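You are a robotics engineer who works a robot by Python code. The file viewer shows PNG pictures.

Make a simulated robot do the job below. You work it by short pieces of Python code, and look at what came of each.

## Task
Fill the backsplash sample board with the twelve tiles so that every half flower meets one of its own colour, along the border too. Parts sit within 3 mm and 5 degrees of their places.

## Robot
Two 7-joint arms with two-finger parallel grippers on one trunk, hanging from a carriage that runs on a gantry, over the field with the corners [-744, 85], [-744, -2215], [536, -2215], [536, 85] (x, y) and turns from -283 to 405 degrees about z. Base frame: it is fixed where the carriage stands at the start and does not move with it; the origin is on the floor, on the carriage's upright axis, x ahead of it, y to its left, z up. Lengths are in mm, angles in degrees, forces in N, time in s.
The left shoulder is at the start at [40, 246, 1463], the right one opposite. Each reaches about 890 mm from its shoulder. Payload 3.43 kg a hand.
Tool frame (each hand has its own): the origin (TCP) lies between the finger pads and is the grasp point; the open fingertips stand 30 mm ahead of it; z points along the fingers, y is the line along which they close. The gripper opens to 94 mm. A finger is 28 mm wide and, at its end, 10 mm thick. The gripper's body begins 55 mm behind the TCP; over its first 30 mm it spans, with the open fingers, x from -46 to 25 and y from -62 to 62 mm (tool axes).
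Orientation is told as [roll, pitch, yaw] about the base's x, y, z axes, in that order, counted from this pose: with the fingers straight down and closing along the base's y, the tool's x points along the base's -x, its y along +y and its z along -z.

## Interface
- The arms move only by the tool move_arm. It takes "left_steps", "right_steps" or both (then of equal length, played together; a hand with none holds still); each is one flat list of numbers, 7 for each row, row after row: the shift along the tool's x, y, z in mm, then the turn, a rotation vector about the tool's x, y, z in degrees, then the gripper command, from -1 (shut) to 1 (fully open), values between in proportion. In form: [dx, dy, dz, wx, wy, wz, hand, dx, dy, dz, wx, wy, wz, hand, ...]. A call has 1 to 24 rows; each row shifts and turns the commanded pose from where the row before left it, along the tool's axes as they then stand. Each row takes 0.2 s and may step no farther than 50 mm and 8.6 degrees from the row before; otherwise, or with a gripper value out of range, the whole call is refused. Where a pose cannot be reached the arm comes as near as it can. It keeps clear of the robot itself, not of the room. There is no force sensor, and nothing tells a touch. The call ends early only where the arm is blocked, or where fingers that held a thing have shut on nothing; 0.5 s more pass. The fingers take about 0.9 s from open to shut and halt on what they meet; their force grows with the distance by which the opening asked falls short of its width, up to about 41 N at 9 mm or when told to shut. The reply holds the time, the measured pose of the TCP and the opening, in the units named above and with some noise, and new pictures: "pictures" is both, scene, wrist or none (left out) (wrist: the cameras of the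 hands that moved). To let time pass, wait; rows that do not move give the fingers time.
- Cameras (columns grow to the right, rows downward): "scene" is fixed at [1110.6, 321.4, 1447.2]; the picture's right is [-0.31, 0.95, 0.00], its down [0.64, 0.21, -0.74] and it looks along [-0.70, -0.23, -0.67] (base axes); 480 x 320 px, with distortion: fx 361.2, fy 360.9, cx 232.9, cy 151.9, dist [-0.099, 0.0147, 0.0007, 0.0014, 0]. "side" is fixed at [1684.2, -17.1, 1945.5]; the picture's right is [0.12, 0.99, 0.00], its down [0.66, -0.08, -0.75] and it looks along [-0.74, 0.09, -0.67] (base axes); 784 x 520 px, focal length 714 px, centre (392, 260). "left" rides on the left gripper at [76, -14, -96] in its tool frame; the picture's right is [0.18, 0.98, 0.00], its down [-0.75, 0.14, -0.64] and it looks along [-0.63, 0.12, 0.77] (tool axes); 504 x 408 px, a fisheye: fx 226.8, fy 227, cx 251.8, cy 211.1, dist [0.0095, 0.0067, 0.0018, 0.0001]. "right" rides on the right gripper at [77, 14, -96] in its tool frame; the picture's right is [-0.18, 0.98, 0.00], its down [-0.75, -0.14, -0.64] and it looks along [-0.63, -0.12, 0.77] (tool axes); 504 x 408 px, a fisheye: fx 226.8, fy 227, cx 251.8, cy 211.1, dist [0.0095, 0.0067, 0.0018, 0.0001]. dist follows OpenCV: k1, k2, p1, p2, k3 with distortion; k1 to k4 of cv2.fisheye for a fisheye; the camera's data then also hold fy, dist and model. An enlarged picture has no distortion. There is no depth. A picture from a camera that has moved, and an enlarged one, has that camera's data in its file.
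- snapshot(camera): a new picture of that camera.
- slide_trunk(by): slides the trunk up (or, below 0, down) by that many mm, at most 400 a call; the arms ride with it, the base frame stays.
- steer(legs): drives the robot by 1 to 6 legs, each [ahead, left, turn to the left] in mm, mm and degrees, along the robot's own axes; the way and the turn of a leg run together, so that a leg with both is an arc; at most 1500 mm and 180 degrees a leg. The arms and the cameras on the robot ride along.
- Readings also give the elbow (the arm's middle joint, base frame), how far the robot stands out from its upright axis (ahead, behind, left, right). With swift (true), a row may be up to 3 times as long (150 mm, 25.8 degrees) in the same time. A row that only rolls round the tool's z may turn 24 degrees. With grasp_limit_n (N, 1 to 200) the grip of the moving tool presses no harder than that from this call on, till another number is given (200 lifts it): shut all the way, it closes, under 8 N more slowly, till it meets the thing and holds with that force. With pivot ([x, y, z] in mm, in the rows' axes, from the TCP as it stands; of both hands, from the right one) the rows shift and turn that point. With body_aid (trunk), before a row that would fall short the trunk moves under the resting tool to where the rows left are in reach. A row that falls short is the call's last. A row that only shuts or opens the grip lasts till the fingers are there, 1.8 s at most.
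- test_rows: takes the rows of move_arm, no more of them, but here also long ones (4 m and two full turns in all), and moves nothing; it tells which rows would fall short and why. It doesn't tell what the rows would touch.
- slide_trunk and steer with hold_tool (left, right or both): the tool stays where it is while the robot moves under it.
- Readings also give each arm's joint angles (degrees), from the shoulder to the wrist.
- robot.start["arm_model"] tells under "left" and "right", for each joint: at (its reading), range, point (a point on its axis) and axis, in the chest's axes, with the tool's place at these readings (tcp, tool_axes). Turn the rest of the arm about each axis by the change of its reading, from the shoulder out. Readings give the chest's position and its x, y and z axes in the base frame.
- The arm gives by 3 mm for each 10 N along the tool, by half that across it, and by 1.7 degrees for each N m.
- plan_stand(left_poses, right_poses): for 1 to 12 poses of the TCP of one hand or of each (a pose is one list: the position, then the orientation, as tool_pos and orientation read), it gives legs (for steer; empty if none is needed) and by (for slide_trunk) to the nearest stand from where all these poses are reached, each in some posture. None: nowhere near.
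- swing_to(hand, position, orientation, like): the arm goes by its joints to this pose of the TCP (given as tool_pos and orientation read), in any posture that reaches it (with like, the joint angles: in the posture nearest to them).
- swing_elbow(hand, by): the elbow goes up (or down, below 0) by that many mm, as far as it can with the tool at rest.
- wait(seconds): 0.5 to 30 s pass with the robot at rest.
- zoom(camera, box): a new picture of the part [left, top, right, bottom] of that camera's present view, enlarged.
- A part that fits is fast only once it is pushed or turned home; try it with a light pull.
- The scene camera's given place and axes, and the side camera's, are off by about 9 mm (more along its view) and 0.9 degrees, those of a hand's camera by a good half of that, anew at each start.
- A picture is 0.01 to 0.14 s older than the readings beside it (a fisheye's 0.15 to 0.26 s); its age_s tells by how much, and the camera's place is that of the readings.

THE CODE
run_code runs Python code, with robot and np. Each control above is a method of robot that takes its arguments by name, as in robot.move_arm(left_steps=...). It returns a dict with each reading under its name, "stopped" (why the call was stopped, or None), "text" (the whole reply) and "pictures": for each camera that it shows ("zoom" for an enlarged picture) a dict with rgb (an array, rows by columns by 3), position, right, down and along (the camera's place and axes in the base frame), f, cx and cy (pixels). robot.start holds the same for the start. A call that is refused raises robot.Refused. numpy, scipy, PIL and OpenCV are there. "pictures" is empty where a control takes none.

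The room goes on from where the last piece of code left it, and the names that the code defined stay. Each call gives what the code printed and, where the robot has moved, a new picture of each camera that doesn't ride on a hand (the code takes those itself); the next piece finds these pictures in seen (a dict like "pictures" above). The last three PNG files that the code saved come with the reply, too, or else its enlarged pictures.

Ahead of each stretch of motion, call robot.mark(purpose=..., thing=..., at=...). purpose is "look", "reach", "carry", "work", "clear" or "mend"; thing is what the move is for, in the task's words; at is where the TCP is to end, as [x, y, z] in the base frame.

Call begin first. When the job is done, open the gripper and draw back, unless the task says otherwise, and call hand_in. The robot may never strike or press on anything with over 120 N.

Request:
begin()

```text
The code runs in /workdir/runs/start0.
t: 0.0
left_tool_pos: [255.3, 192.3, 1014.5]
left_orientation: [0.0, 0.0, 0.1]
left_finger_gap: 93.9
left_joint angles: [-28.1, 6.7, -12.2, 132.2, 0.2, -103.3, 13.8]
left_elbow: [-91.4, 278.3, 1151.7]
right_tool_pos: [574.3, -139.1, 963.8]
right_orientation: [0.1, 0.1, 0.0]
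right_finger_gap: 94.0
right_joint angles: [26.7, -5.2, -10.4, 64.3, 1.5, -91.5, 10.1]
right_elbow: [219.7, -210.4, 1175.0]
trunk travel left (down, up): [-616.0, 165.0]
robot x, y, heading: [1.1, 0.9, -0.1]
stands out: [620.0, 162.0, 339.0, 308.0]
chest position: [0.7, 1.1, 1463.6]
chest axes: [[1.0, 0.0, 0.0], [0.0, 1.0, 0.0], [0.0, 0.0, 1.0]]
at 0 s; pictures: scene, side
```

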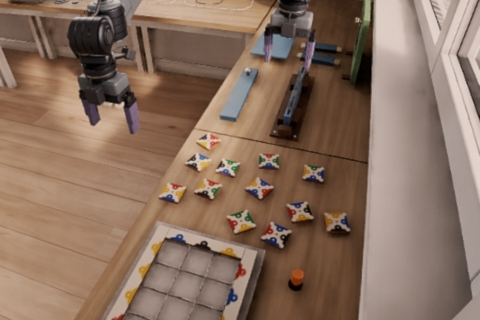

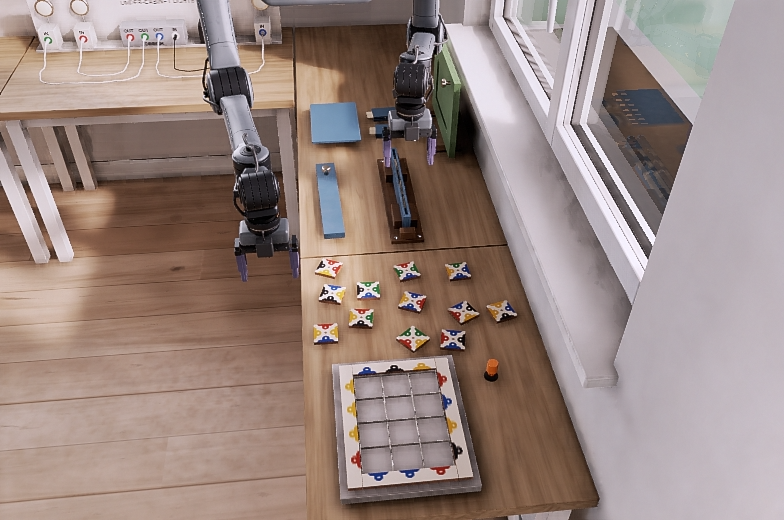

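```python
import numpy as np, cv2, json
from PIL import Image
print(robot.start.keys())
print(robot.start['arm_model'])
for k,v in robot.start['pictures'].items():
    print(k, {a:b for a,b in v.items() if a!='rgb'})
z1=robot.zoom(camera='side', box=[300,240,530,370])
z2=robot.zoom(camera='side', box=[310,340,510,510])
for z in (z1,z2):
    print({a:b for a,b in z['pictures']['zoom'].items() if a!='rgb'}, z['pictures']['zoom']['rgb'].shape)
print(z1['text'])
```

```text
dict_keys(['stopped', 'text', 't', 'left_tool_pos', 'left_orientation', 'left_finger_gap', 'left_joint angles', 'left_elbow', 'right_tool_pos', 'right_orientation', 'right_finger_gap', 'right_joint angles', 'right_elbow', 'trunk travel left (down, up)', 'robot x, y, heading', 'stands out', 'chest position', 'chest axes', 'pictures', 'arm_model'])
{'left': {'at': [-28.12, 6.71, -12.24, 132.19, 0.18, -103.34, 13.75], 'range': [[-66.0, 170.0], [-23.0, 147.0], [-147.0, 147.0], [2.0, 144.0], [-84.0, 84.0], [-115.0, 115.0], [-172.0, 172.0]], 'point': [[40.0, 173.2, 0.0], [40.0, 246.2, 0.0], [-7.6, 258.1, -89.0], [-92.0, 279.2, -311.8], [182.3, 211.1, -276.9], [256.1, 193.0, -258.9], [256.1, 193.0, -313.9]], 'axis': [[0.0, -1.0, 0.0], [0.8819, 0.0, -0.4714], [0.4682, -0.1168, 0.8759], [-0.2407, -0.9706, -0.0008], [-0.2242, 0.0548, 0.973], [-0.2378, -0.9713, -0.0001], [0.0, -0.0001, 1.0]], 'slides': [False, False, False, False, False, False, False], 'tcp': [256.1, 193.0, -448.9], 'tool_axes': [[-1.0, 0.0001, 0.0], [0.0001, 1.0, 0.0001], [0.0, 0.0001, -1.0]]}, 'right': {'at': [26.72, -5.23, -10.36, 64.27, 1.54, -91.46, 10.05], 'range': [[-66.0, 170.0], [-23.0, 147.0], [-147.0, 147.0], [2.0, 144.0], [-84.0, 84.0], [-115.0, 115.0], [-172.0, 172.0]], 'point': [[40.0, -173.2, 0.0], [40.0, -246.2, 0.0], [85.5, -236.9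, -90.4], [219.0, -209.7, -287.1], [496.9, -152.7, -311.1], [573.8, -139.1, -309.1], [573.9, -139.1, -364.1]], 'axis': [[0.0, -1.0, 0.0], [-0.8932, 0.0, -0.4497], [0.4478, 0.0911, -0.8895], [0.201, -0.9796, 0.0009], [0.0252, 0.0043, -0.9997], [0.1747, -0.9846, 0.0002], [0.0001, -0.0001, -1.0]], 'slides': [False, False, False, False, False, False, False], 'tcp': [573.9, -139.1, -499.1], 'tool_axes': [[-1.0, -0.0001, -0.0001], [-0.0001, 1.0, -0.0001], [0.0001, -0.0001, -1.0]]}}
scene {'position': array([1110.6,  321.4, 1447.2]), 'right': array([-0.3144,  0.9493,  0.    ]), 'down': array([ 0.6371,  0.211 , -0.7414]), 'along': array([-0.7038, -0.2331, -0.6711]), 'f': 361.2, 'cx': 232.9, 'cy': 151.9, 'fy': 360.9, 'dist': array([-0.099 ,  0.0147,  0.0007,  0.0014,  0.    ]), 'model': 'radial', 'age_s': 0.05}
right {'position': array([ 498.1, -124.6, 1061.3]), 'right': array([1.844e-01, 9.828e-01, 4.000e-04]), 'down': array([ 0.7533, -0.1416,  0.6422]), 'along': array([ 0.6314, -0.1181, -0.7665]), 'f': 226.8, 'cx': 251.8, 'cy': 211.1, 'fy': 227.0, 'dist': array([0.0095, 0.0067, 0.0018, 0.0001]), 'model': 'fisheye', 'age_s': 0.234}
left {'position': array([ 178.8,  179.5, 1109.8]), 'right': array([-0.1838,  0.9829, -0.0025]), 'down': array([0.7527, 0.1425, 0.6427]), 'along': array([ 0.6321,  0.1162, -0.7661]), 'f': 226.8, 'cx': 251.8, 'cy': 211.1, 'fy': 227.0, 'dist': array([0.0095, 0.0067, 0.0018, 0.0001]), 'model': 'fisheye', 'age_s': 0.24}
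side {'position': array([1684.2,  -17.1, 1945.5]), 'right': array([0.1185, 0.9929, 0.    ]), 'down': array([ 0.6615, -0.079 , -0.7458]), 'along': array([-0.7405,  0.0884, -0.6662]), 'f': 714.3, 'cx': 392.0, 'cy': 260.0, 'age_s': 0.053}
{'position': array([1684.2,  -17.1, 1945.5]), 'right': array([0.1185, 0.9929, 0.    ]), 'down': array([ 0.6615, -0.079 , -0.7458]), 'along': array([-0.7405,  0.0884, -0.6662]), 'f': 2435.0, 'cx': 313.6, 'cy': 106.6, 'age_s': 0.053} (520, 784, 3)
{'position': array([1684.2,  -17.1, 1945.5]), 'right': array([0.1185, 0.9929, 0.    ]), 'down': array([ 0.6615, -0.079 , -0.7458]), 'along': array([-0.7405,  0.0884, -0.6662]), 'f': 2185.1, 'cx': 336.9, 'cy': -244.7, 'age_s': 0.053} (520, 784, 3)
3.41 times; it has an f, cx and cy of its own
at 0 s; pictures: 002_zoom.png, 003_zoom.png
```

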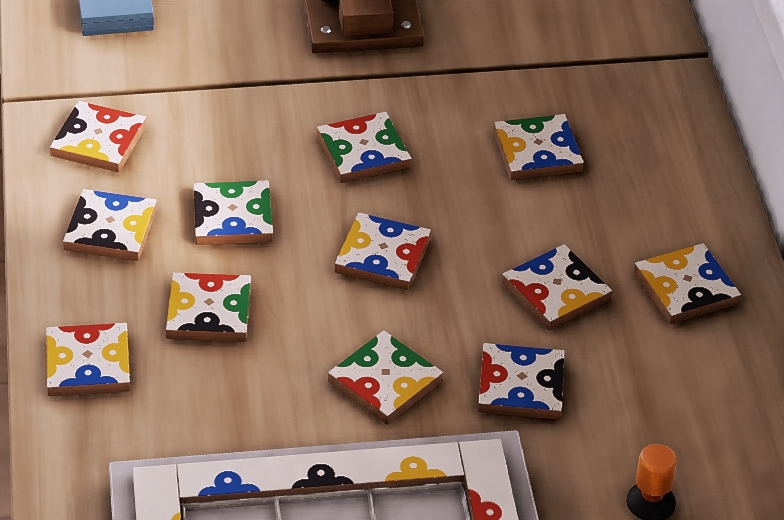

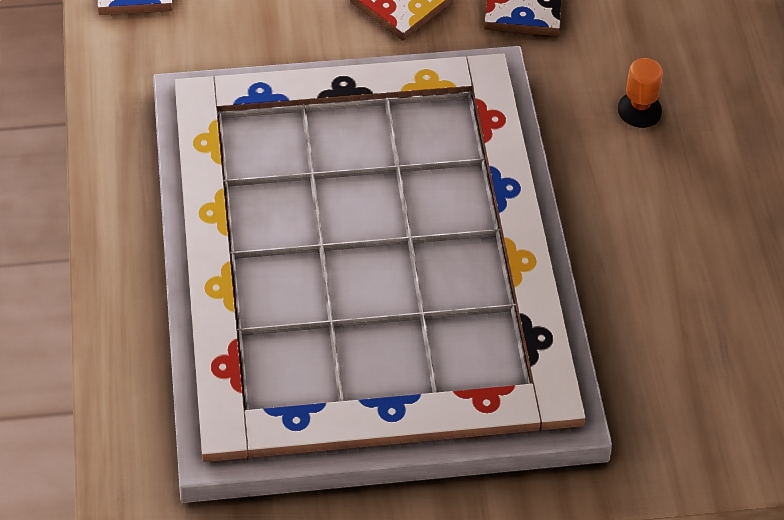

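```python
z3=robot.zoom(camera='scene', box=[150,120,360,260])
z4=robot.zoom(camera='scene', box=[95,205,275,320])
z5=robot.zoom(camera='side', box=[335,345,465,432])
for z in (z3,z4,z5):
    print({a:b for a,b in z['pictures']['zoom'].items() if a!='rgb'}, z['pictures']['zoom']['rgb'].shape)
```

```text
{'position': array([1110.6,  321.4, 1447.2]), 'right': array([-0.3144,  0.9493,  0.    ]), 'down': array([ 0.6371,  0.211 , -0.7414]), 'along': array([-0.7038, -0.2331, -0.6711]), 'f': 810.4, 'cx': 189.1, 'cy': 72.4, 'age_s': 0.05} (320, 480, 3)
{'position': array([1110.6,  321.4, 1447.2]), 'right': array([-0.3144,  0.9493,  0.    ]), 'down': array([ 0.6371,  0.211 , -0.7414]), 'along': array([-0.7038, -0.2331, -0.6711]), 'f': 931.0, 'cx': 369.4, 'cy': -133.7, 'age_s': 0.05} (320, 480, 3)
{'position': array([1684.2,  -17.1, 1945.5]), 'right': array([0.1185, 0.9929, 0.    ]), 'down': array([ 0.6615, -0.079 , -0.7458]), 'along': array([-0.7405,  0.0884, -0.6662]), 'f': 4269.6, 'cx': 344.2, 'cy': -508.0, 'age_s': 0.053} (520, 784, 3)
at 0 s; pictures: 004_zoom.png, 005_zoom.png, 006_zoom.png
```

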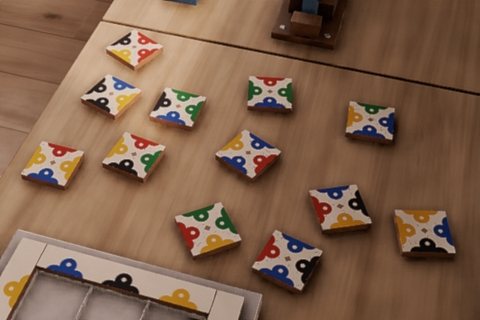

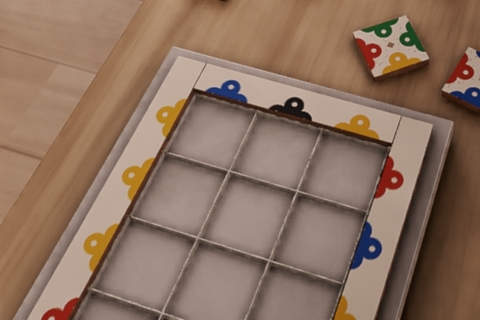

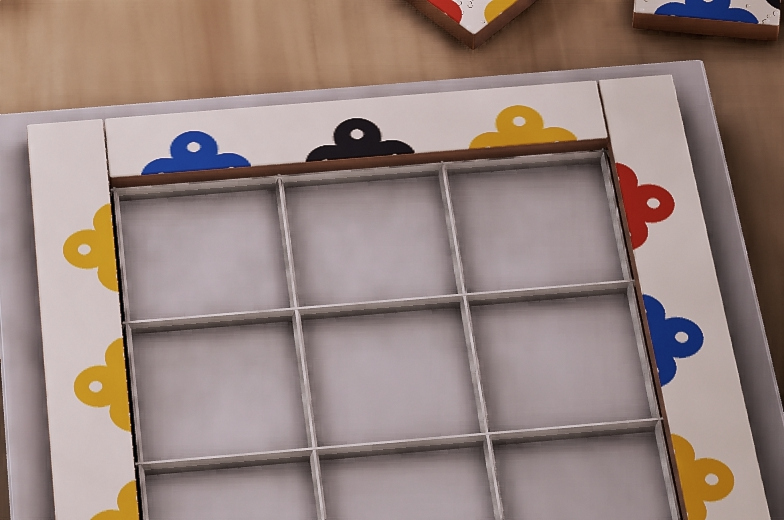

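```python
sl=robot.snapshot(camera='left'); sr=robot.snapshot(camera='right')
Image.fromarray(sl['pictures']['left']['rgb']).resize((1008,816),Image.LANCZOS).save('l0.png')
Image.fromarray(sr['pictures']['right']['rgb']).resize((1008,816),Image.LANCZOS).save('r0.png')
print(sr['text'])
```

```text
taken
at 0 s; pictures: l0.png, r0.png
```

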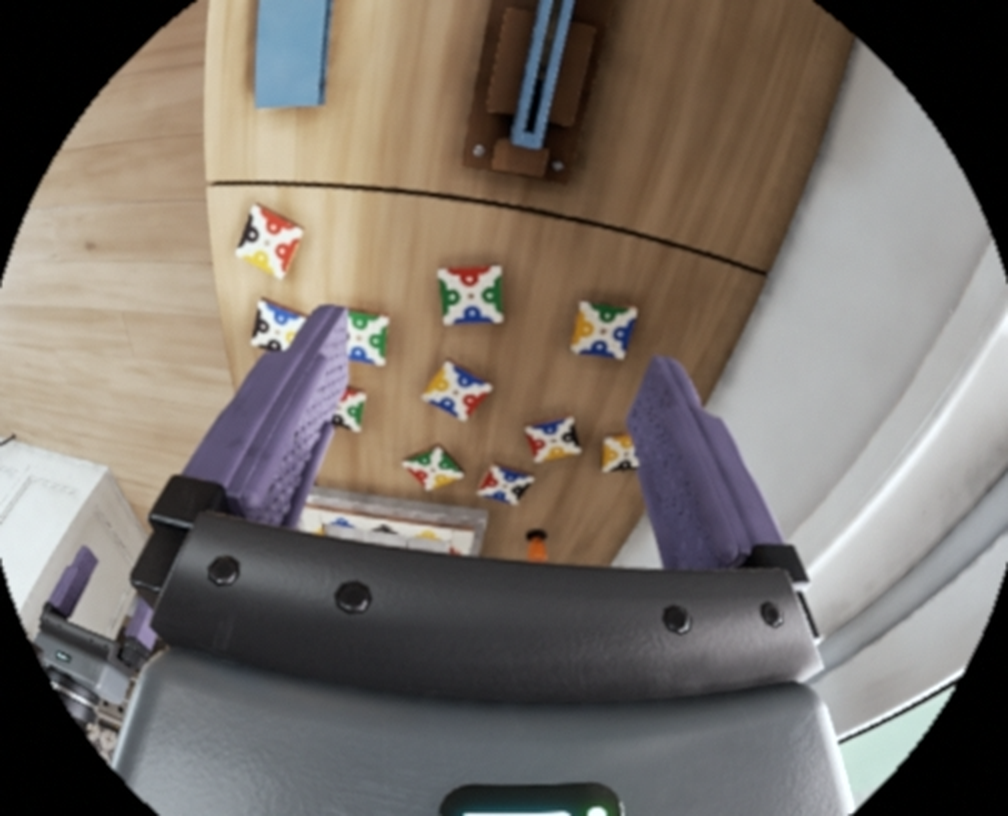

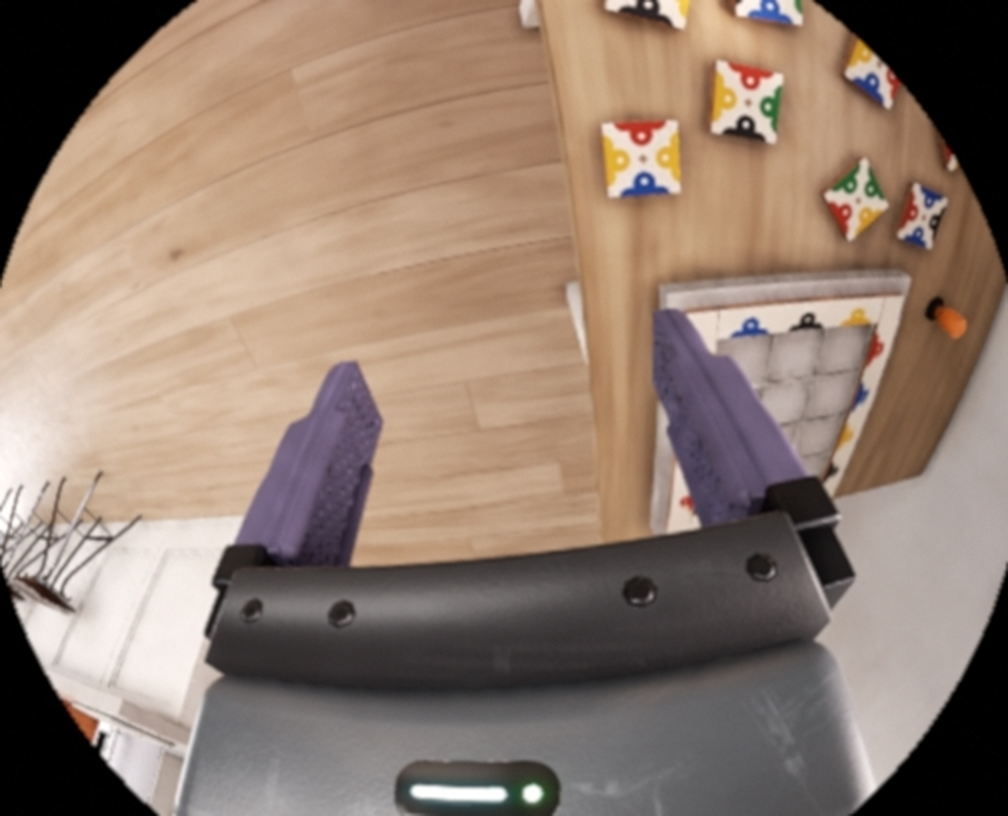

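```python
za=robot.zoom(camera='side', box=[420,310,550,397])
zb=robot.zoom(camera='side', box=[345,425,485,515])
zc=robot.zoom(camera='scene', box=[150,215,230,268])
```

```text
at 0 s; pictures: 009_zoom.png, 010_zoom.png, 011_zoom.png
```

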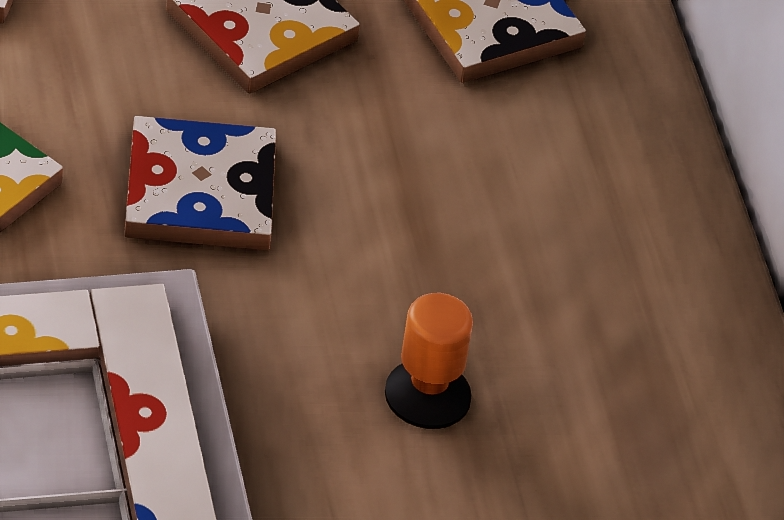

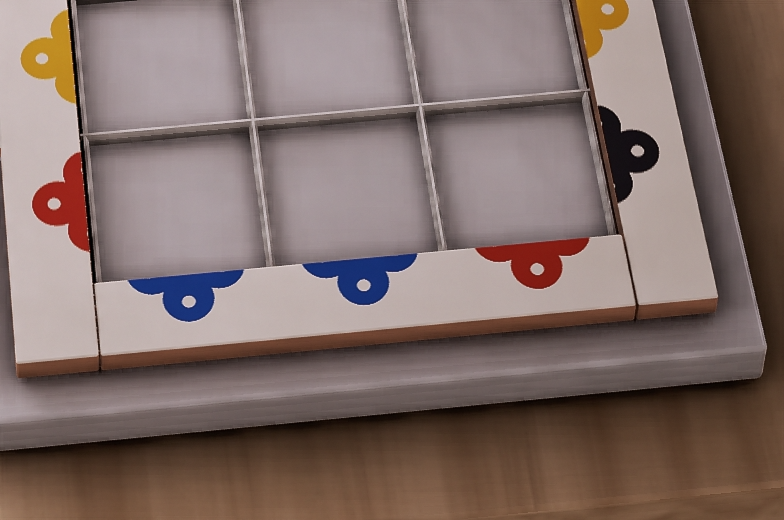

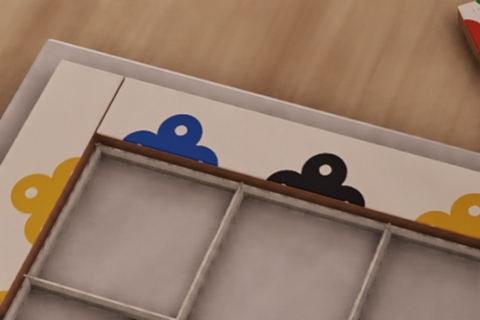

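```python
zd=robot.zoom(camera='right', box=[285,15,405,112])
ze=robot.zoom(camera='right', box=[325,120,495,260])
zf=robot.zoom(camera='scene', box=[256,250,336,303])
for z in (zd,ze,zf):
    print({a:b for a,b in z['pictures']['zoom'].items() if a!='rgb'}, z['pictures']['zoom']['rgb'].shape)
```

```text
{'position': array([ 498.1, -124.6, 1061.3]), 'right': array([1.844e-01, 9.828e-01, 4.000e-04]), 'down': array([ 0.7533, -0.1416,  0.6422]), 'along': array([ 0.6314, -0.1181, -0.7665]), 'f': 515.1, 'cx': -80.3, 'cy': 745.5, 'age_s': 0.234} (504, 504, 3)
{'position': array([ 498.1, -124.6, 1061.3]), 'right': array([1.844e-01, 9.828e-01, 4.000e-04]), 'down': array([ 0.7533, -0.1416,  0.6422]), 'along': array([ 0.6314, -0.1181, -0.7665]), 'f': 318.9, 'cx': -107.0, 'cy': 308.8, 'age_s': 0.234} (504, 504, 3)
{'position': array([1110.6,  321.4, 1447.2]), 'right': array([-0.3144,  0.9493,  0.    ]), 'down': array([ 0.6371,  0.211 , -0.7414]), 'along': array([-0.7038, -0.2331, -0.6711]), 'f': 2061.8, 'cx': -127.5, 'cy': -564.3, 'age_s': 0.05} (320, 480, 3)
at 0 s; pictures: 012_zoom.png, 013_zoom.png, 014_zoom.png
```

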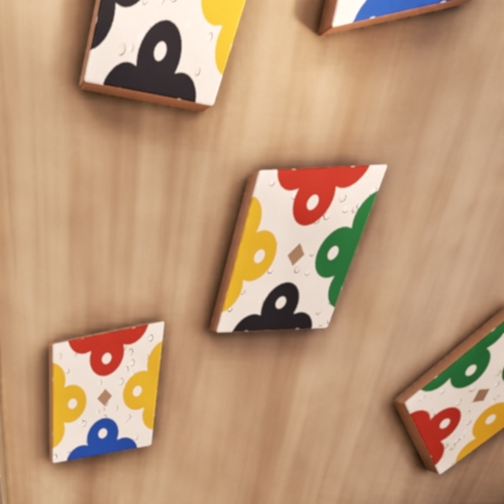

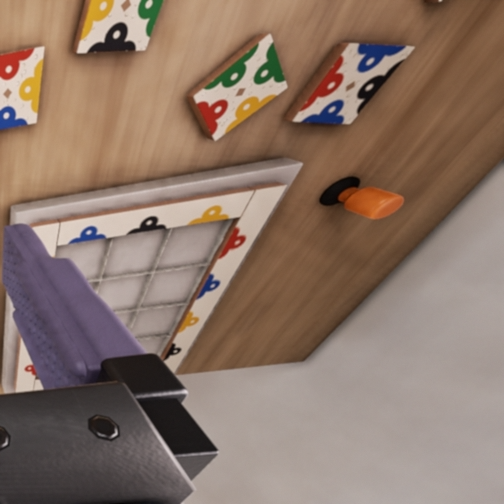

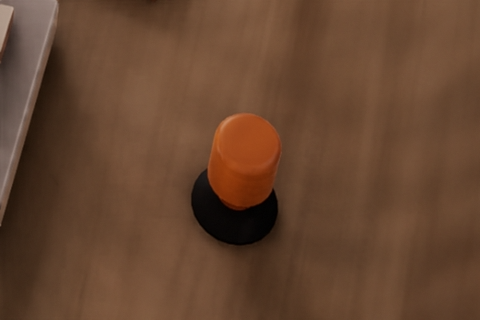

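```python
tiles={0:'RRYK',1:'BYKK',2:'GGBK',3:'RGKY',4:'RYBY',5:'RGBG',6:'BRBY',7:'GGYR',8:'GBBY',9:'BKYR',10:'YBKY',11:'BKBR'}
top='BKY';left='YYYR';right='RBYK';bot='BBR'
sols=[]
def rec(g,used):
    k=len(g)
    if k==12: sols.append(list(g));return
    r,c=divmod(k,3)
    for t,s in tiles.items():
        if t in used: continue
        for q in range(4): # q clockwise quarter turns
            e=s[-q:]+s[:-q] if q else s
            if e[0]!=(top[c] if r==0 else g[k-3][2][2]): continue
            if e[3]!=(left[r] if c==0 else g[k-1][2][1]): continue
            if c==2 and e[1]!=right[r]: continue
            if r==3 and e[2]!=bot[c]: continue
            rec(g+[(t,q,e)],used|{t})
rec([],set())
for s in sols: print(s)

def ray(cam,uv):
    uv=np.atleast_2d(np.array(uv,float))
    K=np.array([[cam['f'],0,cam['cx']],[0,cam.get('fy',cam['f']),cam['cy']],[0,0,1]])
    m=cam.get('model')
    if m=='fisheye':
        x=(uv[:,0]-K[0,2])/K[0,0]; y=(uv[:,1]-K[1,2])/K[1,1]
        td=np.hypot(x,y); t=td.copy(); k=cam['dist']
        for _ in range(30):
            t=td/(1+k[0]*t**2+k[1]*t**4+k[2]*t**6+k[3]*t**8)
        s=np.sin(t)/np.maximum(td,1e-9)
        d=np.c_[x*s,y*s,np.cos(t)]
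    elif m=='radial':
        p=cv2.undistortPoints(uv[:,None,:],K,np.array(cam['dist']))[:,0]
        d=np.c_[p,np.ones(len(p))]
    else:
        d=np.c_[(uv[:,0]-K[0,2])/K[0,0],(uv[:,1]-K[1,2])/K[1,1],np.ones(len(uv))]
    R=np.array([cam['right'],cam['down'],cam['along']])
    d=d@R
    return d/np.linalg.norm(d,axis=1)[:,None]
def proj(cam,P):
    P=np.atleast_2d(np.array(P,float))
    R=np.array([cam['right'],cam['down'],cam['along']])
    q=(P-cam['position'])@R.T
    m=cam.get('model')
    if m=='fisheye':
        r=np.hypot(q[:,0],q[:,1]); t=np.arctan2(r,q[:,2]);k=cam['dist']
        td=t*(1+k[0]*t**2+k[1]*t**4+k[2]*t**6+k[3]*t**8)
        x=q[:,0]/np.maximum(r,1e-9)*td; y=q[:,1]/np.maximum(r,1e-9)*td
    else:
        x=q[:,0]/q[:,2];y=q[:,1]/q[:,2]
        if m=='radial':
            k1,k2,p1,p2,k3=cam['dist'];r2=x*x+y*y;s=1+k1*r2+k2*r2**2+k3*r2**3
            x,y=x*s+2*p1*x*y+p2*(r2+2*x*x),y*s+p1*(r2+2*y*y)+2*p2*x*y
    return np.c_[x*cam['f']+cam['cx'],y*cam.get('fy',cam['f'])+cam['cy']]
def tri(obs):
    A=np.zeros((3,3));b=np.zeros(3)
    for cam,uv in obs:
        d=ray(cam,uv)[0];M=np.eye(3)-np.outer(d,d);A+=M;b+=M@cam['position']
    P=np.linalg.solve(A,b)
    return P,[float(np.linalg.norm(np.cross(P-c['position'],ray(c,uv)[0]))) for c,uv in obs]
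def onz(cam,uv,z):
    d=ray(cam,uv);return cam['position']+d*((z-cam['position'][2])/d[:,2])[:,None]
np.set_printoptions(precision=2,suppress=True,linewidth=160)
cS=z1['pictures']['zoom'];cC=z3['pictures']['zoom'];cL=sl['pictures']['left'];cR=sr['pictures']['right']
pS={0:(97,132),1:(110,220),2:(233,208),3:(208,302),4:(88,354),5:(364,142),6:(383,246),7:(385,372),8:(538,141),9:(557,282),10:(688,278),11:(522,376)}
pC={0:(134,47),1:(111,94),2:(178,106),3:(133,155),4:(53,163),5:(270,92),6:(248,153),7:(208,229),8:(371,119),9:(340,207),10:(424,230),11:(287,259)}
pL={0:(269,242),5:(470,295),6:(457,391),7:(433,469),8:(603,330),9:(552,440),11:(505,485)}
pR={3:(747,101),4:(642,158),7:(856,200),11:(922,215)}
for t in range(12):
    obs=[(cS,pS[t]),(cC,pC[t])]
    if t in pL: obs.append((cL,np.array(pL[t])/2))
    if t in pR: obs.append((cR,np.array(pR[t])/2))
    P,e=tri(obs);print(t,P,np.array(e))
```

```text
[(4, 2, 'BYRY'), (1, 2, 'KKBY'), (3, 1, 'YRGK'), (7, 1, 'RGGY'), (5, 2, 'BGRG'), (2, 3, 'GBKG'), (8, 0, 'GBBY'), (6, 3, 'RBYB'), (10, 2, 'KYYB'), (11, 0, 'BKBR'), (9, 2, 'YRBK'), (0, 2, 'YKRR')]
0 [324.8  -19.33 718.5 ] [3.25 2.91 0.5 ]
1 [420.51 -14.38 717.75] [2.27 2.27]
2 [413.    74.91 714.35] [3.8 3.8]
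3 [510.54  51.91 719.88] [4.5  0.91 4.27]
4 [551.68 -34.14 719.56] [2.59 0.58 2.66]
5 [355.57 179.88 717.39] [5.04 5.2  0.42]
6 [467.43 180.45 718.18] [5.21 4.72 1.6 ]
7 [589.05 166.62 720.67] [6.4  4.05 1.15 2.65]
8 [366.7  311.86 717.67] [7.99 7.23 1.7 ]
9 [515.92 298.37 718.8 ] [7.2  6.76 1.42]
10 [468.22 403.4  659.16] [5.2 5.2]
11 [600.8  258.67 720.24] [8.05 4.23 1.47 3.31]
at 0 s; pictures: none, as the robot has not moved
```

```python
SOL=sols[0]
for i in range(4):
    s=robot.snapshot(camera='left')
    print({k:v for k,v in s.items() if k!='pictures'}, s['pictures']['left']['position'], s['pictures']['left']['along'].tolist())
zz=robot.zoom(camera='side', box=[205,205,335,292])
zz=robot.zoom(camera='scene', box=[55,70,165,143])
zz=robot.zoom(camera='left', box=[130,130,370,300])
print([m for m in dir(robot) if not m.startswith('_')])
```

```text
{'stopped': None, 'text': 'taken', 'taken': ''} [ 178.8  179.5 1109.8] [0.6321, 0.1162, -0.7661]
{'stopped': None, 'text': 'taken', 'taken': ''} [ 178.8  179.5 1109.8] [0.6321, 0.1162, -0.7661]
{'stopped': None, 'text': 'taken', 'taken': ''} [ 178.8  179.5 1109.8] [0.6321, 0.1162, -0.7661]
{'stopped': None, 'text': 'taken', 'taken': ''} [ 178.8  179.5 1109.8] [0.6321, 0.1162, -0.7661]
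['Refused', 'start']
at 0 s; pictures: 019_zoom.png, 020_zoom.png, 021_zoom.png
```

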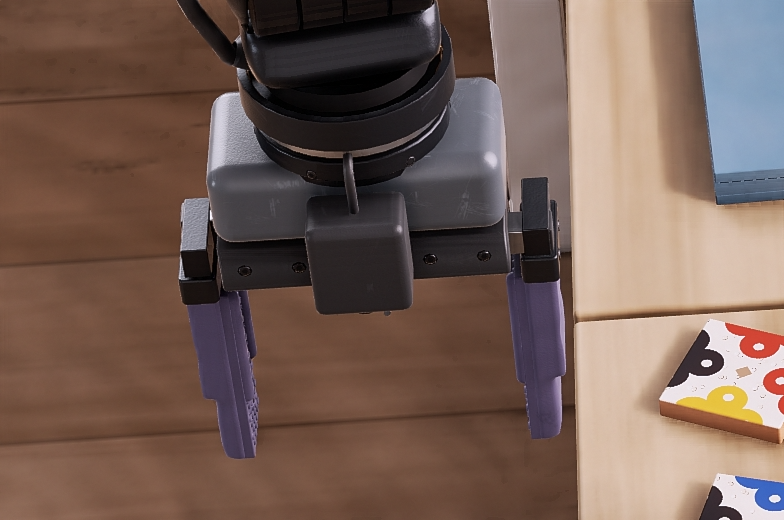

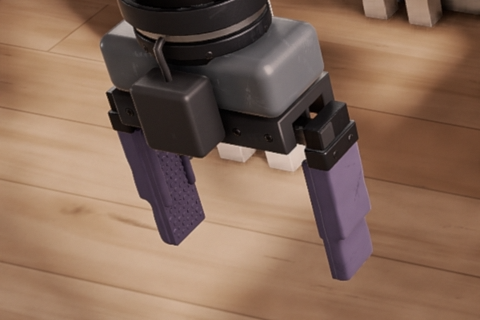

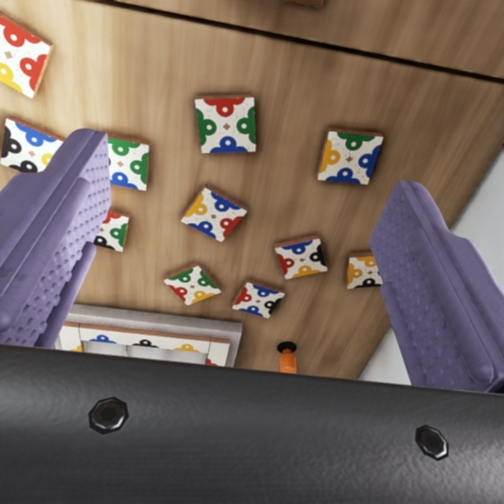

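```python
SZ={'side':(784,520),'scene':(480,320),'left':(504,408),'right':(504,408)}
def zoom_on(name,cam,P,margin=3,minf=6):
    uv=proj(cam,P);W,H=SZ[name]
    lo=uv.min(0)-margin;hi=uv.max(0)+margin;c=(lo+hi)/2
    w=max(hi[0]-lo[0],W/minf);h=max(hi[1]-lo[1],H/minf)
    b=[c[0]-w/2,c[1]-h/2,c[0]+w/2,c[1]+h/2]
    b=[int(max(0,np.floor(b[0]))),int(max(0,np.floor(b[1]))),int(min(W,np.ceil(b[2]))),int(min(H,np.ceil(b[3])))]
    return robot.zoom(camera=name,box=b)['pictures']['zoom']
def rect(cam,c,half,res=8,th=0.0,hy=None):
    # top-down view: rows along +x', columns along +y'
    hy=hy or half
    a=(np.arange(int(2*half*res))+.5)/res-half; b=(np.arange(int(2*hy*res))+.5)/res-hy
    A,B=np.meshgrid(a,b,indexing='ij');cs,sn=np.cos(np.radians(th)),np.sin(np.radians(th))
    P=np.stack([c[0]+cs*A-sn*B,c[1]+sn*A+cs*B,np.full_like(A,c[2])],-1)
    uv=proj(cam,P.reshape(-1,3)).reshape(A.shape+(2,)).astype(np.float32)
    return cv2.remap(cam['rgb'],uv[...,0],uv[...,1],cv2.INTER_CUBIC),P
side0=robot.start['pictures']['side'];scene0=robot.start['pictures']['scene']
ims=[];sideZ={}
T0={t:onz(cS,pS[t],718)[0] for t in range(12)}
for t in range(12):
    z=zoom_on('side',side0,[T0[t]]);sideZ[t]=z
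    im,_=rect(z,T0[t],40,4);im=im.copy();cv2.putText(im,str(t),(5,25),0,.8,(255,255,255),2);ims.append(im)
Image.fromarray(np.vstack([np.hstack(ims[i*4:i*4+4]) for i in range(3)])).save('tiles.png')
im,_=rect(z2['pictures']['zoom'],[795,95,730],170,3,hy=140);Image.fromarray(im).save('board.png')
print(T0)
```

```text
{0: array([328.92, -18.46, 718.  ]), 1: array([424.01, -14.12, 718.  ]), 2: array([422.16,  74.88, 718.  ]), 3: array([513.32,  48.84, 718.  ]), 4: array([552.17, -36.32, 718.  ]), 5: array([363.53, 178.35, 718.  ]), 6: array([473.4 , 177.14, 718.  ]), 7: array([592.28, 161.74, 718.  ]), 8: array([377.8 , 307.19, 718.  ]), 9: array([523.06, 293.15, 718.  ]), 10: array([530.11, 385.13, 718.  ]), 11: array([606.78, 252.82, 718.  ])}
at 0 s; pictures: tiles.png, board.png
```

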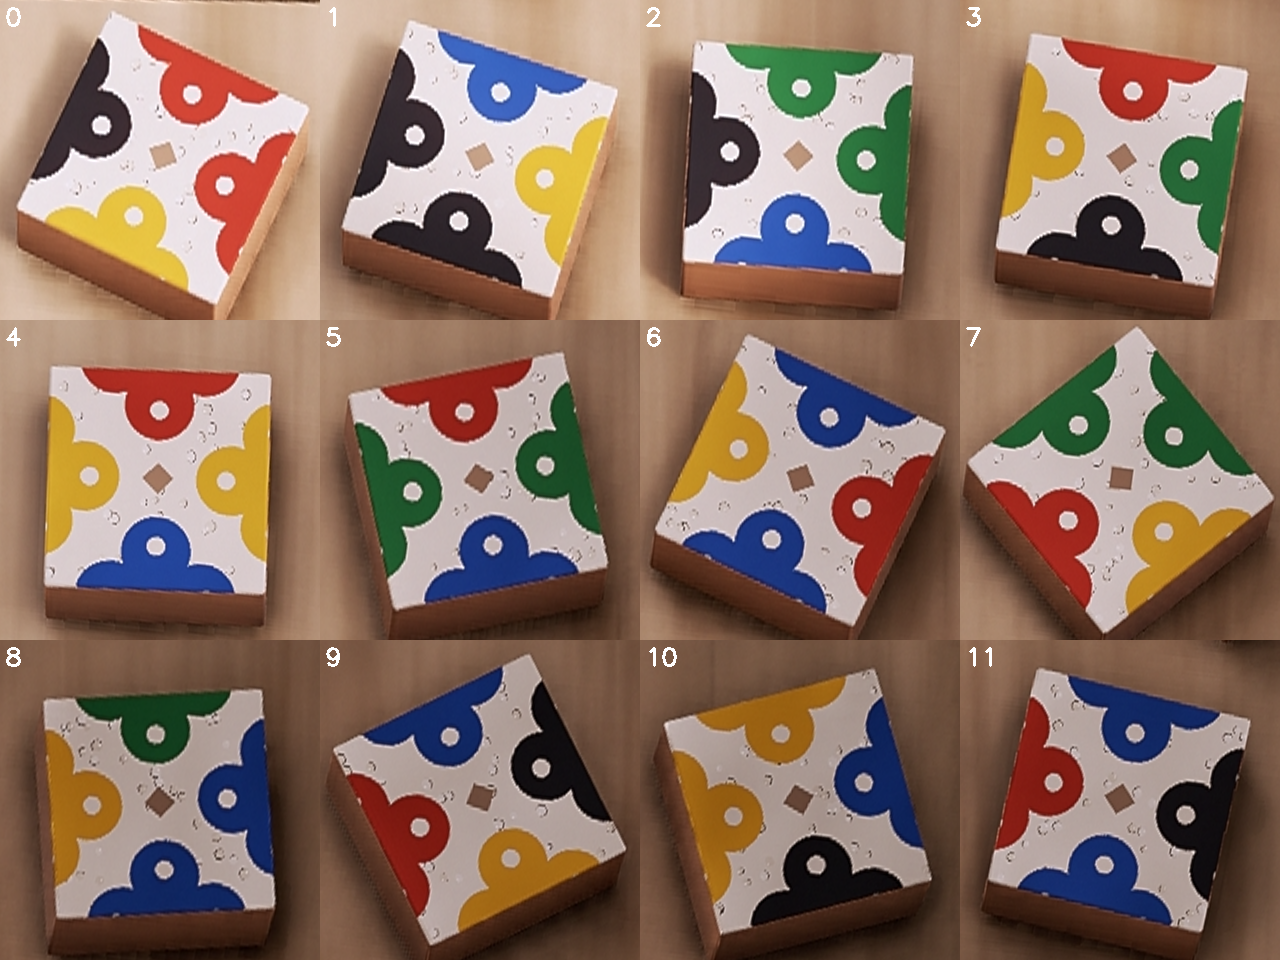

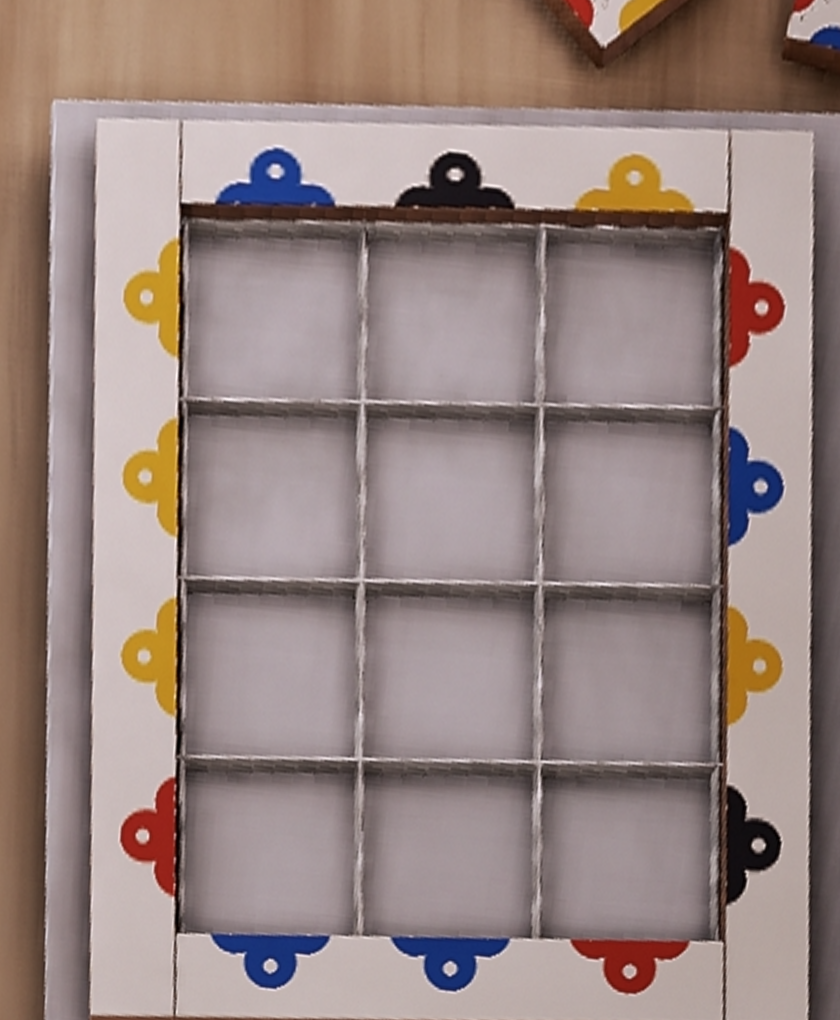

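```python
from scipy.spatial.transform import Rotation as Rot
from scipy.optimize import least_squares
def Rz(d):
    c,s=np.cos(np.radians(d)),np.sin(np.radians(d));return np.array([[c,-s,0],[s,c,0],[0,0,1.]])
def rv(d): return Rot.from_rotvec(np.radians(d)).as_matrix()
def camR(cam):
    R=np.array([cam['right'],cam['down'],cam['along']]).T
    U,_,V=np.linalg.svd(R);return U@V
def withpose(cam,p,R):
    c=dict(cam);c['position']=p;c['right'],c['down'],c['along']=R.T;return c
DIRS=np.array([[-1,0,0],[0,1,0],[1,0,0],[0,-1,0.]]) # N,E,S,W
# parameters
PAR={'side':np.zeros(6),'scene':np.zeros(6),'left':np.zeros(6),'right':np.zeros(6),
     'geo':np.array([718.,17.,60.,12.2]),'board':np.array([815.,106.,-0.7,730.])}
th0={0:-25,1:-19,2:-3,3:-10,4:-2,5:11,6:-26,7:40,8:3,9:26,10:15,11:-14}
for t in range(12): PAR['t%d'%t]=np.array([T0[t][0],T0[t][1],th0[t]],float)
VIEWS={'side':('side',side0),'scene':('scene',scene0),'L0':('left',cL),'R0':('right',cR)}
PAR['vL0']=np.zeros(6);PAR['vR0']=np.zeros(6)
def vpose(v,par=None):
    par=par or PAR
    n,cam=VIEWS[v];R=camR(cam);p=cam['position'].copy()
    if 'v'+v in par:
        e=par['v'+v];p=p+e[:3];R=rv(e[3:])@R
    e=par[n];return p+R@e[:3],R@rv(e[3:])
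def vcam(v,cam=None):
    return withpose(cam or VIEWS[v][1],*vpose(v))
def cell_local(r,c,par=None):
    p=(par or PAR)['geo'][2];return np.array([(r-1.5)*p,(c-1)*p,0])
BD=[(0,c,0) for c in range(3)]+[(r,2,1) for r in range(4)]+[(3,c,2) for c in range(3)]+[(r,0,3) for r in range(4)]
BCOL=top+right+bot+left
def b2w(q,par=None):
    b=(par or PAR)['board'];return np.array([b[0],b[1],b[3]])+np.asarray(q)@Rz(b[2]).T
def point(k,par=None):
    par=par or PAR;g=par['geo'];o,i=k
    if o=='b':
        r,c,d=BD[i];return b2w(cell_local(r,c,par)+DIRS[d]*(g[2]/2+g[3]),par)
    q=par[o];loc=DIRS[i]*g[1] if i<4 else np.zeros(3)
    if len(q)==3: return np.array([q[0],q[1],g[0]])+Rz(q[2])@loc
    return q[[0,1,3]]+rv([q[4],q[5],0])@Rz(q[2])@loc
def colour(k):
    return BCOL[k[1]] if k[0]=='b' else tiles[int(k[0][1:])][k[1]]
def camray(cam,uv): return (ray(cam,uv)@np.array([cam['right'],cam['down'],cam['along']]).T)[0]
OBS=[] # view,key,ray(cam frame),sigma(rad)
for t in range(12):
    OBS.append(('side',('t%d'%t,4),camray(cS,pS[t]),5e-4));OBS.append(('scene',('t%d'%t,4),camray(cC,pC[t]),1.2e-3))
    if t in pL: OBS.append(('L0',('t%d'%t,4),camray(cL,np.array(pL[t])/2),3e-3))
    if t in pR: OBS.append(('R0',('t%d'%t,4),camray(cR,np.array(pR[t])/2),3e-3))
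c2=z2['pictures']['zoom'];c4=z4['pictures']['zoom']
for i,uv in {0:(260,91),1:(343,84),2:(426,77),3:(495,119),6:(541,338),7:(296,420),9:(486,402),10:(204,143),13:(222,367)}.items(): OBS.append(('side',('b',i),camray(c2,uv),5e-4))
for i,uv in {0:(231,86),1:(294,103),2:(360,121),3:(393,180),4:(370,247),10:(165,113),11:(132,174)}.items(): OBS.append(('scene',('b',i),camray(c4,uv),1.2e-3))
for i,uv in {0:(751,325),1:(809,320),2:(857,316)}.items(): OBS.append(('R0',('b',i),camray(cR,np.array(uv)/2),4e-3))
PRI={'side':np.array([7,7,12,.6,.6,.6]),'scene':np.array([7,7,12,.6,.6,.6]),'left':np.array([3.5,3.5,6,.35,.35,.35]),'right':np.array([3.5,3.5,6,.35,.35,.35])}
VSIG=np.array([.6,.6,.6,.1,.1,.1])
EXTRA=[]
def ba(free=None,obs=None,show=True):
    obs=OBS if obs is None else obs
    keys=free or list(PAR.keys());sz=[len(PAR[k]) for k in keys];off=np.r_[0,np.cumsum(sz)]
    vs=sorted({o[0] for o in obs});ks=sorted({o[1] for o in obs})
    vi=np.array([vs.index(o[0]) for o in obs]);ki=np.array([ks.index(o[1]) for o in obs])
    D=np.array([o[2] for o in obs]);D/=np.linalg.norm(D,axis=1)[:,None];S=np.array([o[3] for o in obs])
    U=np.cross(D,[0,1,0.]);U/=np.linalg.norm(U,axis=1)[:,None];V=np.cross(D,U)
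    def unpack(x):
        p=dict(PAR)
        for k,a,b in zip(keys,off[:-1],off[1:]): p[k]=x[a:b]
        return p
    def core(p,ps,P):
        C=np.array([a for a,b in ps])[vi];R=np.array([b for a,b in ps])[vi]
        q=np.einsum('nij,ni->nj',R,P[ki]-C);dist=np.linalg.norm(q,axis=1);q=q/dist[:,None]
        r=[(q*U).sum(1)/S,(q*V).sum(1)/S]
        for k in keys:
            if k in PRI: r.append(p[k]/PRI[k])
            elif k[0]=='v': r.append(p[k]/VSIG)
        for f in EXTRA: r.append(np.atleast_1d(f(p)))
        return np.concatenate(r),dist
    def res(x):
        p=unpack(x);return core(p,[vpose(v,p) for v in vs],np.array([point(k,p) for k in ks]))[0]
    def jac(x):
        p=unpack(x);ps=[vpose(v,p) for v in vs];P=np.array([point(k,p) for k in ks]);r0=core(p,ps,P)[0];J=np.zeros((len(r0),len(x)))
        for k,a,b in zip(keys,off[:-1],off[1:]):
            iv=[i for i,v in enumerate(vs) if k in('v'+v,VIEWS[v][0])]
            ik=[i for i,kk in enumerate(ks) if k=='geo' or kk[0]==k or (k=='board' and kk[0]=='b')]
            for j in range(a,b):
                y=x.copy();y[j]+=1e-4;p2=unpack(y);ps2=list(ps);P2=P.copy()
                for i in iv: ps2[i]=vpose(vs[i],p2)
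                for i in ik: P2[i]=point(ks[i],p2)
                J[:,j]=(core(p2,ps2,P2)[0]-r0)/1e-4
        return J
    s=least_squares(res,np.concatenate([PAR[k] for k in keys]),jac=jac,loss='soft_l1',f_scale=2.5,x_scale='jac')
    PAR.update({k:v.copy() for k,v in unpack(s.x).items()})
    n=len(obs);e=np.hypot(s.fun[:n],s.fun[n:2*n])
    dist=core(PAR,[vpose(v) for v in vs],np.array([point(k) for k in ks]))[1]
    sd=np.sqrt(np.diag(np.linalg.pinv(s.jac.T@s.jac)));SD={k:sd[a:b] for k,a,b in zip(keys,off[:-1],off[1:])}
    if show:
        for i,v in enumerate(vs):
            m=vi==i
            if show is True or v in show: print(v,m.sum(),'rms sig %.2f  mm %.3f max %.2f'%(np.sqrt((e[m]**2).mean()),np.sqrt(((e*S*dist)[m]**2).mean()),(e*S*dist)[m].max()),PAR.get('v'+v,''))
    return SD,e
SD,e=ba(['side','scene','left','right','board']+['t%d'%t for t in range(12)])
for t in range(12): PAR['t%d'%t][2]=th0[t]
for k in PAR: print(k,PAR[k])
```

```text
code9:93: RuntimeWarning: invalid value encountered in sqrt
  sd=np.sqrt(np.diag(np.linalg.pinv(s.jac.T@s.jac)));SD={k:sd[a:b] for k,a,b in zip(keys,off[:-1],off[1:])}
L0 7 rms sig 0.51  mm 0.751 max 1.00 [0. 0. 0. 0. 0. 0.]
R0 7 rms sig 0.57  mm 0.843 max 1.22 [0. 0. 0. 0. 0. 0.]
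scene 19 rms sig 0.61  mm 0.665 max 1.37 
side 21 rms sig 0.51  mm 0.409 max 0.75 
side [  1.31  -1.03 -11.6    0.17   0.02  -0.86]
scene [-2.51  6.19  7.89  0.16  0.22  0.53]
left [ 1.09 -1.    3.67  0.23  0.06  0.01]
right [-1.08 -1.93  2.71  0.05 -0.   -0.11]
geo [718.   17.   60.   12.2]
board [822.14 111.97   0.13 743.17]
t0 [323.29 -16.8  -25.  ]
t1 [419.66 -11.71 -19.  ]
t2 [415.42  77.99  -3.  ]
t3 [508.73  52.93 -10.  ]
t4 [550.04 -33.02  -2.  ]
t5 [353.95 182.03  11.  ]
t6 [465.27 182.41 -26.  ]
t7 [586.63 168.04  40.  ]
t8 [364.97 313.4    3.  ]
t9 [513.27 300.34  26.  ]
t10 [517.77 393.68  15.  ]
t11 [598.74 260.02 -14.  ]
vL0 [0. 0. 0. 0. 0. 0.]
vR0 [0. 0. 0. 0. 0. 0.]
at 0 s; pictures: none, as the robot has not moved
```

```python
RES=8
def find_dot(cam,P,col,search=4.0):
    half=search+6.0
    im,G=rect(cam,P,half,RES)
    H,W=cam['rgb'].shape[:2];uv=proj(cam,[G[0,0],G[0,-1],G[-1,0],G[-1,-1]])
    u0=proj(cam,P)[0]
    if not(4<u0[0]<W-4 and 4<u0[1]<H-4): return None,im
    f=im.astype(np.float32)
    g={'R':(f[...,1]+f[...,2])/2,'Y':f[...,2],'B':f[...,0],'G':f[...,0],'K':f.mean(2)}[col]
    n=int(5.5*RES);yy,xx=np.mgrid[-n:n+1,-n:n+1];rr=np.hypot(xx,yy)/RES
    tp=np.clip((2.35-rr)*2+.5,0,1).astype(np.float32);mk=(rr<5.5).astype(np.float32)
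    m=cv2.matchTemplate(g,tp,cv2.TM_CCOEFF_NORMED,mask=mk);m[~np.isfinite(m)]=0;m[m>1.01]=0
    i,j=np.unravel_index(m.argmax(),m.shape);sc=m[i,j]
    if sc<0.86 or i in(0,m.shape[0]-1) or j in(0,m.shape[1]-1): return None,im
    pt=g[i:i+2*n+1,j:j+2*n+1];lo=np.median(pt[(rr>3.8)&(rr<5.5)]);hi=np.median(pt[rr<1.3])
    if hi-lo<25: return None,im
    w=np.clip(((pt-lo)/(hi-lo)-.3)/.4,0,1)*(rr<4)
    ci=i+n+(w*yy).sum()/w.sum();cj=j+n+(w*xx).sum()/w.sum()
    Q=np.array([P[0]+(ci+.5)/RES-half,P[1]+(cj+.5)/RES-half,P[2]])
    im=im.copy();cv2.circle(im,(int(round(cj)),int(round(ci))),3,(255,0,255),-1)
    return Q,im
ZO={}
def observe(v,keys,search=4.0,sheet=None,span=None):
    n=VIEWS[v][0];W,H=SZ[n];base=vcam(v);ims=[];got=0
    hand=n in('left','right')
    uv={k:proj(base,point(k))[0] for k in keys}
    def ang(k):
        d=point(k)-base['position'];return np.degrees(np.arccos(d@base['along']/np.linalg.norm(d)))
    todo=[k for k in keys if 5<uv[k][0]<W-5 and 5<uv[k][1]<(285 if hand else H-5) and ang(k)<62]
    OBS[:]=[o for o in OBS if not(o[0]==v and o[1] in keys)]
    while todo:
        k0=todo[0];dist=np.linalg.norm(point(k0)-base['position']);mg=(search+7)*base['f']/dist
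        lim=np.array([W/6,H/6])-2*mg
        if hand: lim=np.maximum(lim,(span or 75)*base['f']/dist)
        grp=[k0]
        for k in sorted(todo[1:],key=lambda k:np.linalg.norm(uv[k]-uv[k0])):
            a=np.array([uv[q] for q in grp+[k]])
            if np.all(a.max(0)-a.min(0)<lim): grp.append(k)
        todo=[k for k in todo if k not in grp]
        z=zoom_on(n,base,[point(k) for k in grp],margin=mg);ZO.setdefault(v,[]).append(z);zc=vcam(v,z)
        for k in grp:
            Q,im=find_dot(zc,point(k),colour(k),search);ims.append(cv2.resize(im,(80,80)))
            if Q is not None:
                d=np.linalg.norm(Q-zc['position'])
                OBS.append((v,k,camray(zc,proj(zc,Q)),np.hypot(0.3/(base['f']*6),0.08/d)));got+=1
    if sheet and ims:
        while len(ims)%16: ims.append(np.zeros((80,80,3),np.uint8))
        Image.fromarray(np.vstack([np.hstack(ims[i:i+16]) for i in range(0,len(ims),16)])).save(sheet)
    return got
ALL=[('t%d'%t,i) for t in range(12) for i in range(4)]+[('b',i) for i in range(14)]
OBS.clear()
for v in VIEWS: print(v,observe(v,ALL,sheet='sh_%s.png'%v))
SD,e=ba()
for k in PAR: print(k,PAR[k],SD[k])
```

```text
side 62
scene 56
L0 40
R0 25
L0 40 rms sig 0.68  mm 0.094 max 0.26 [ 0.06 -0.    0.01  0.02  0.02 -0.  ]
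R0 25 rms sig 0.61  mm 0.079 max 0.14 [-0.06  0.01 -0.02  0.01 -0.02  0.01]
scene 56 rms sig 0.41  mm 0.062 max 0.16 
side 62 rms sig 0.28  mm 0.041 max 0.09 
side [  1.69  -3.6  -10.14   0.3    0.04  -0.91] [4.13 3.47 9.61 0.02 0.13 0.12]
scene [-2.13  2.49  8.88  0.3   0.29  0.56] [2.98 3.48 5.32 0.03 0.13 0.12]
left [-0.45  1.89  2.69  0.19  0.21  0.23] [2.71 2.75 3.51 0.1  0.14 0.16]
right [-0.2  -2.21 -2.41 -0.27  0.19 -0.04] [2.52 2.55 3.34 0.1  0.14 0.16]
geo [727.1   17.11  59.67  12.73] [3.72 0.11 0.37 0.1 ]
board [819.44 113.26   0.19 750.02] [3.6  2.42 0.17 3.64]
t0 [322.65 -14.58 -24.71] [2.96 2.42 0.24]
t1 [418.78 -10.09 -17.09] [2.84 2.35 0.24]
t2 [414.53  78.95  -2.39] [2.84 2.31 0.24]
t3 [507.69  54.64  -8.63] [2.84 2.27 0.22]
t4 [548.82 -31.57  -0.95] [2.89 2.33 0.22]
t5 [353.57 182.74  12.58] [2.93 2.48 0.23]
t6 [464.53 182.98 -24.49] [2.86 2.41 0.23]
t7 [584.84 168.72  39.45] [2.96 2.37 0.22]
t8 [365.8  313.22   4.12] [3.   2.83 0.23]
t9 [511.84 300.51  27.06] [2.95 2.72 0.24]
t10 [517.34 393.09  15.69] [3.04 3.07 0.24]
t11 [597.62 260.38 -12.65] [3.03 2.59 0.23]
vL0 [ 0.06 -0.    0.01  0.02  0.02 -0.  ] [0.6 0.6 0.6 0.1 0.1 0.1]
vR0 [-0.06  0.01 -0.02  0.01 -0.02  0.01] [0.6 0.6 0.6 0.1 0.1 0.1]
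at 0 s; pictures: sh_scene.png, sh_L0.png, sh_R0.png
```

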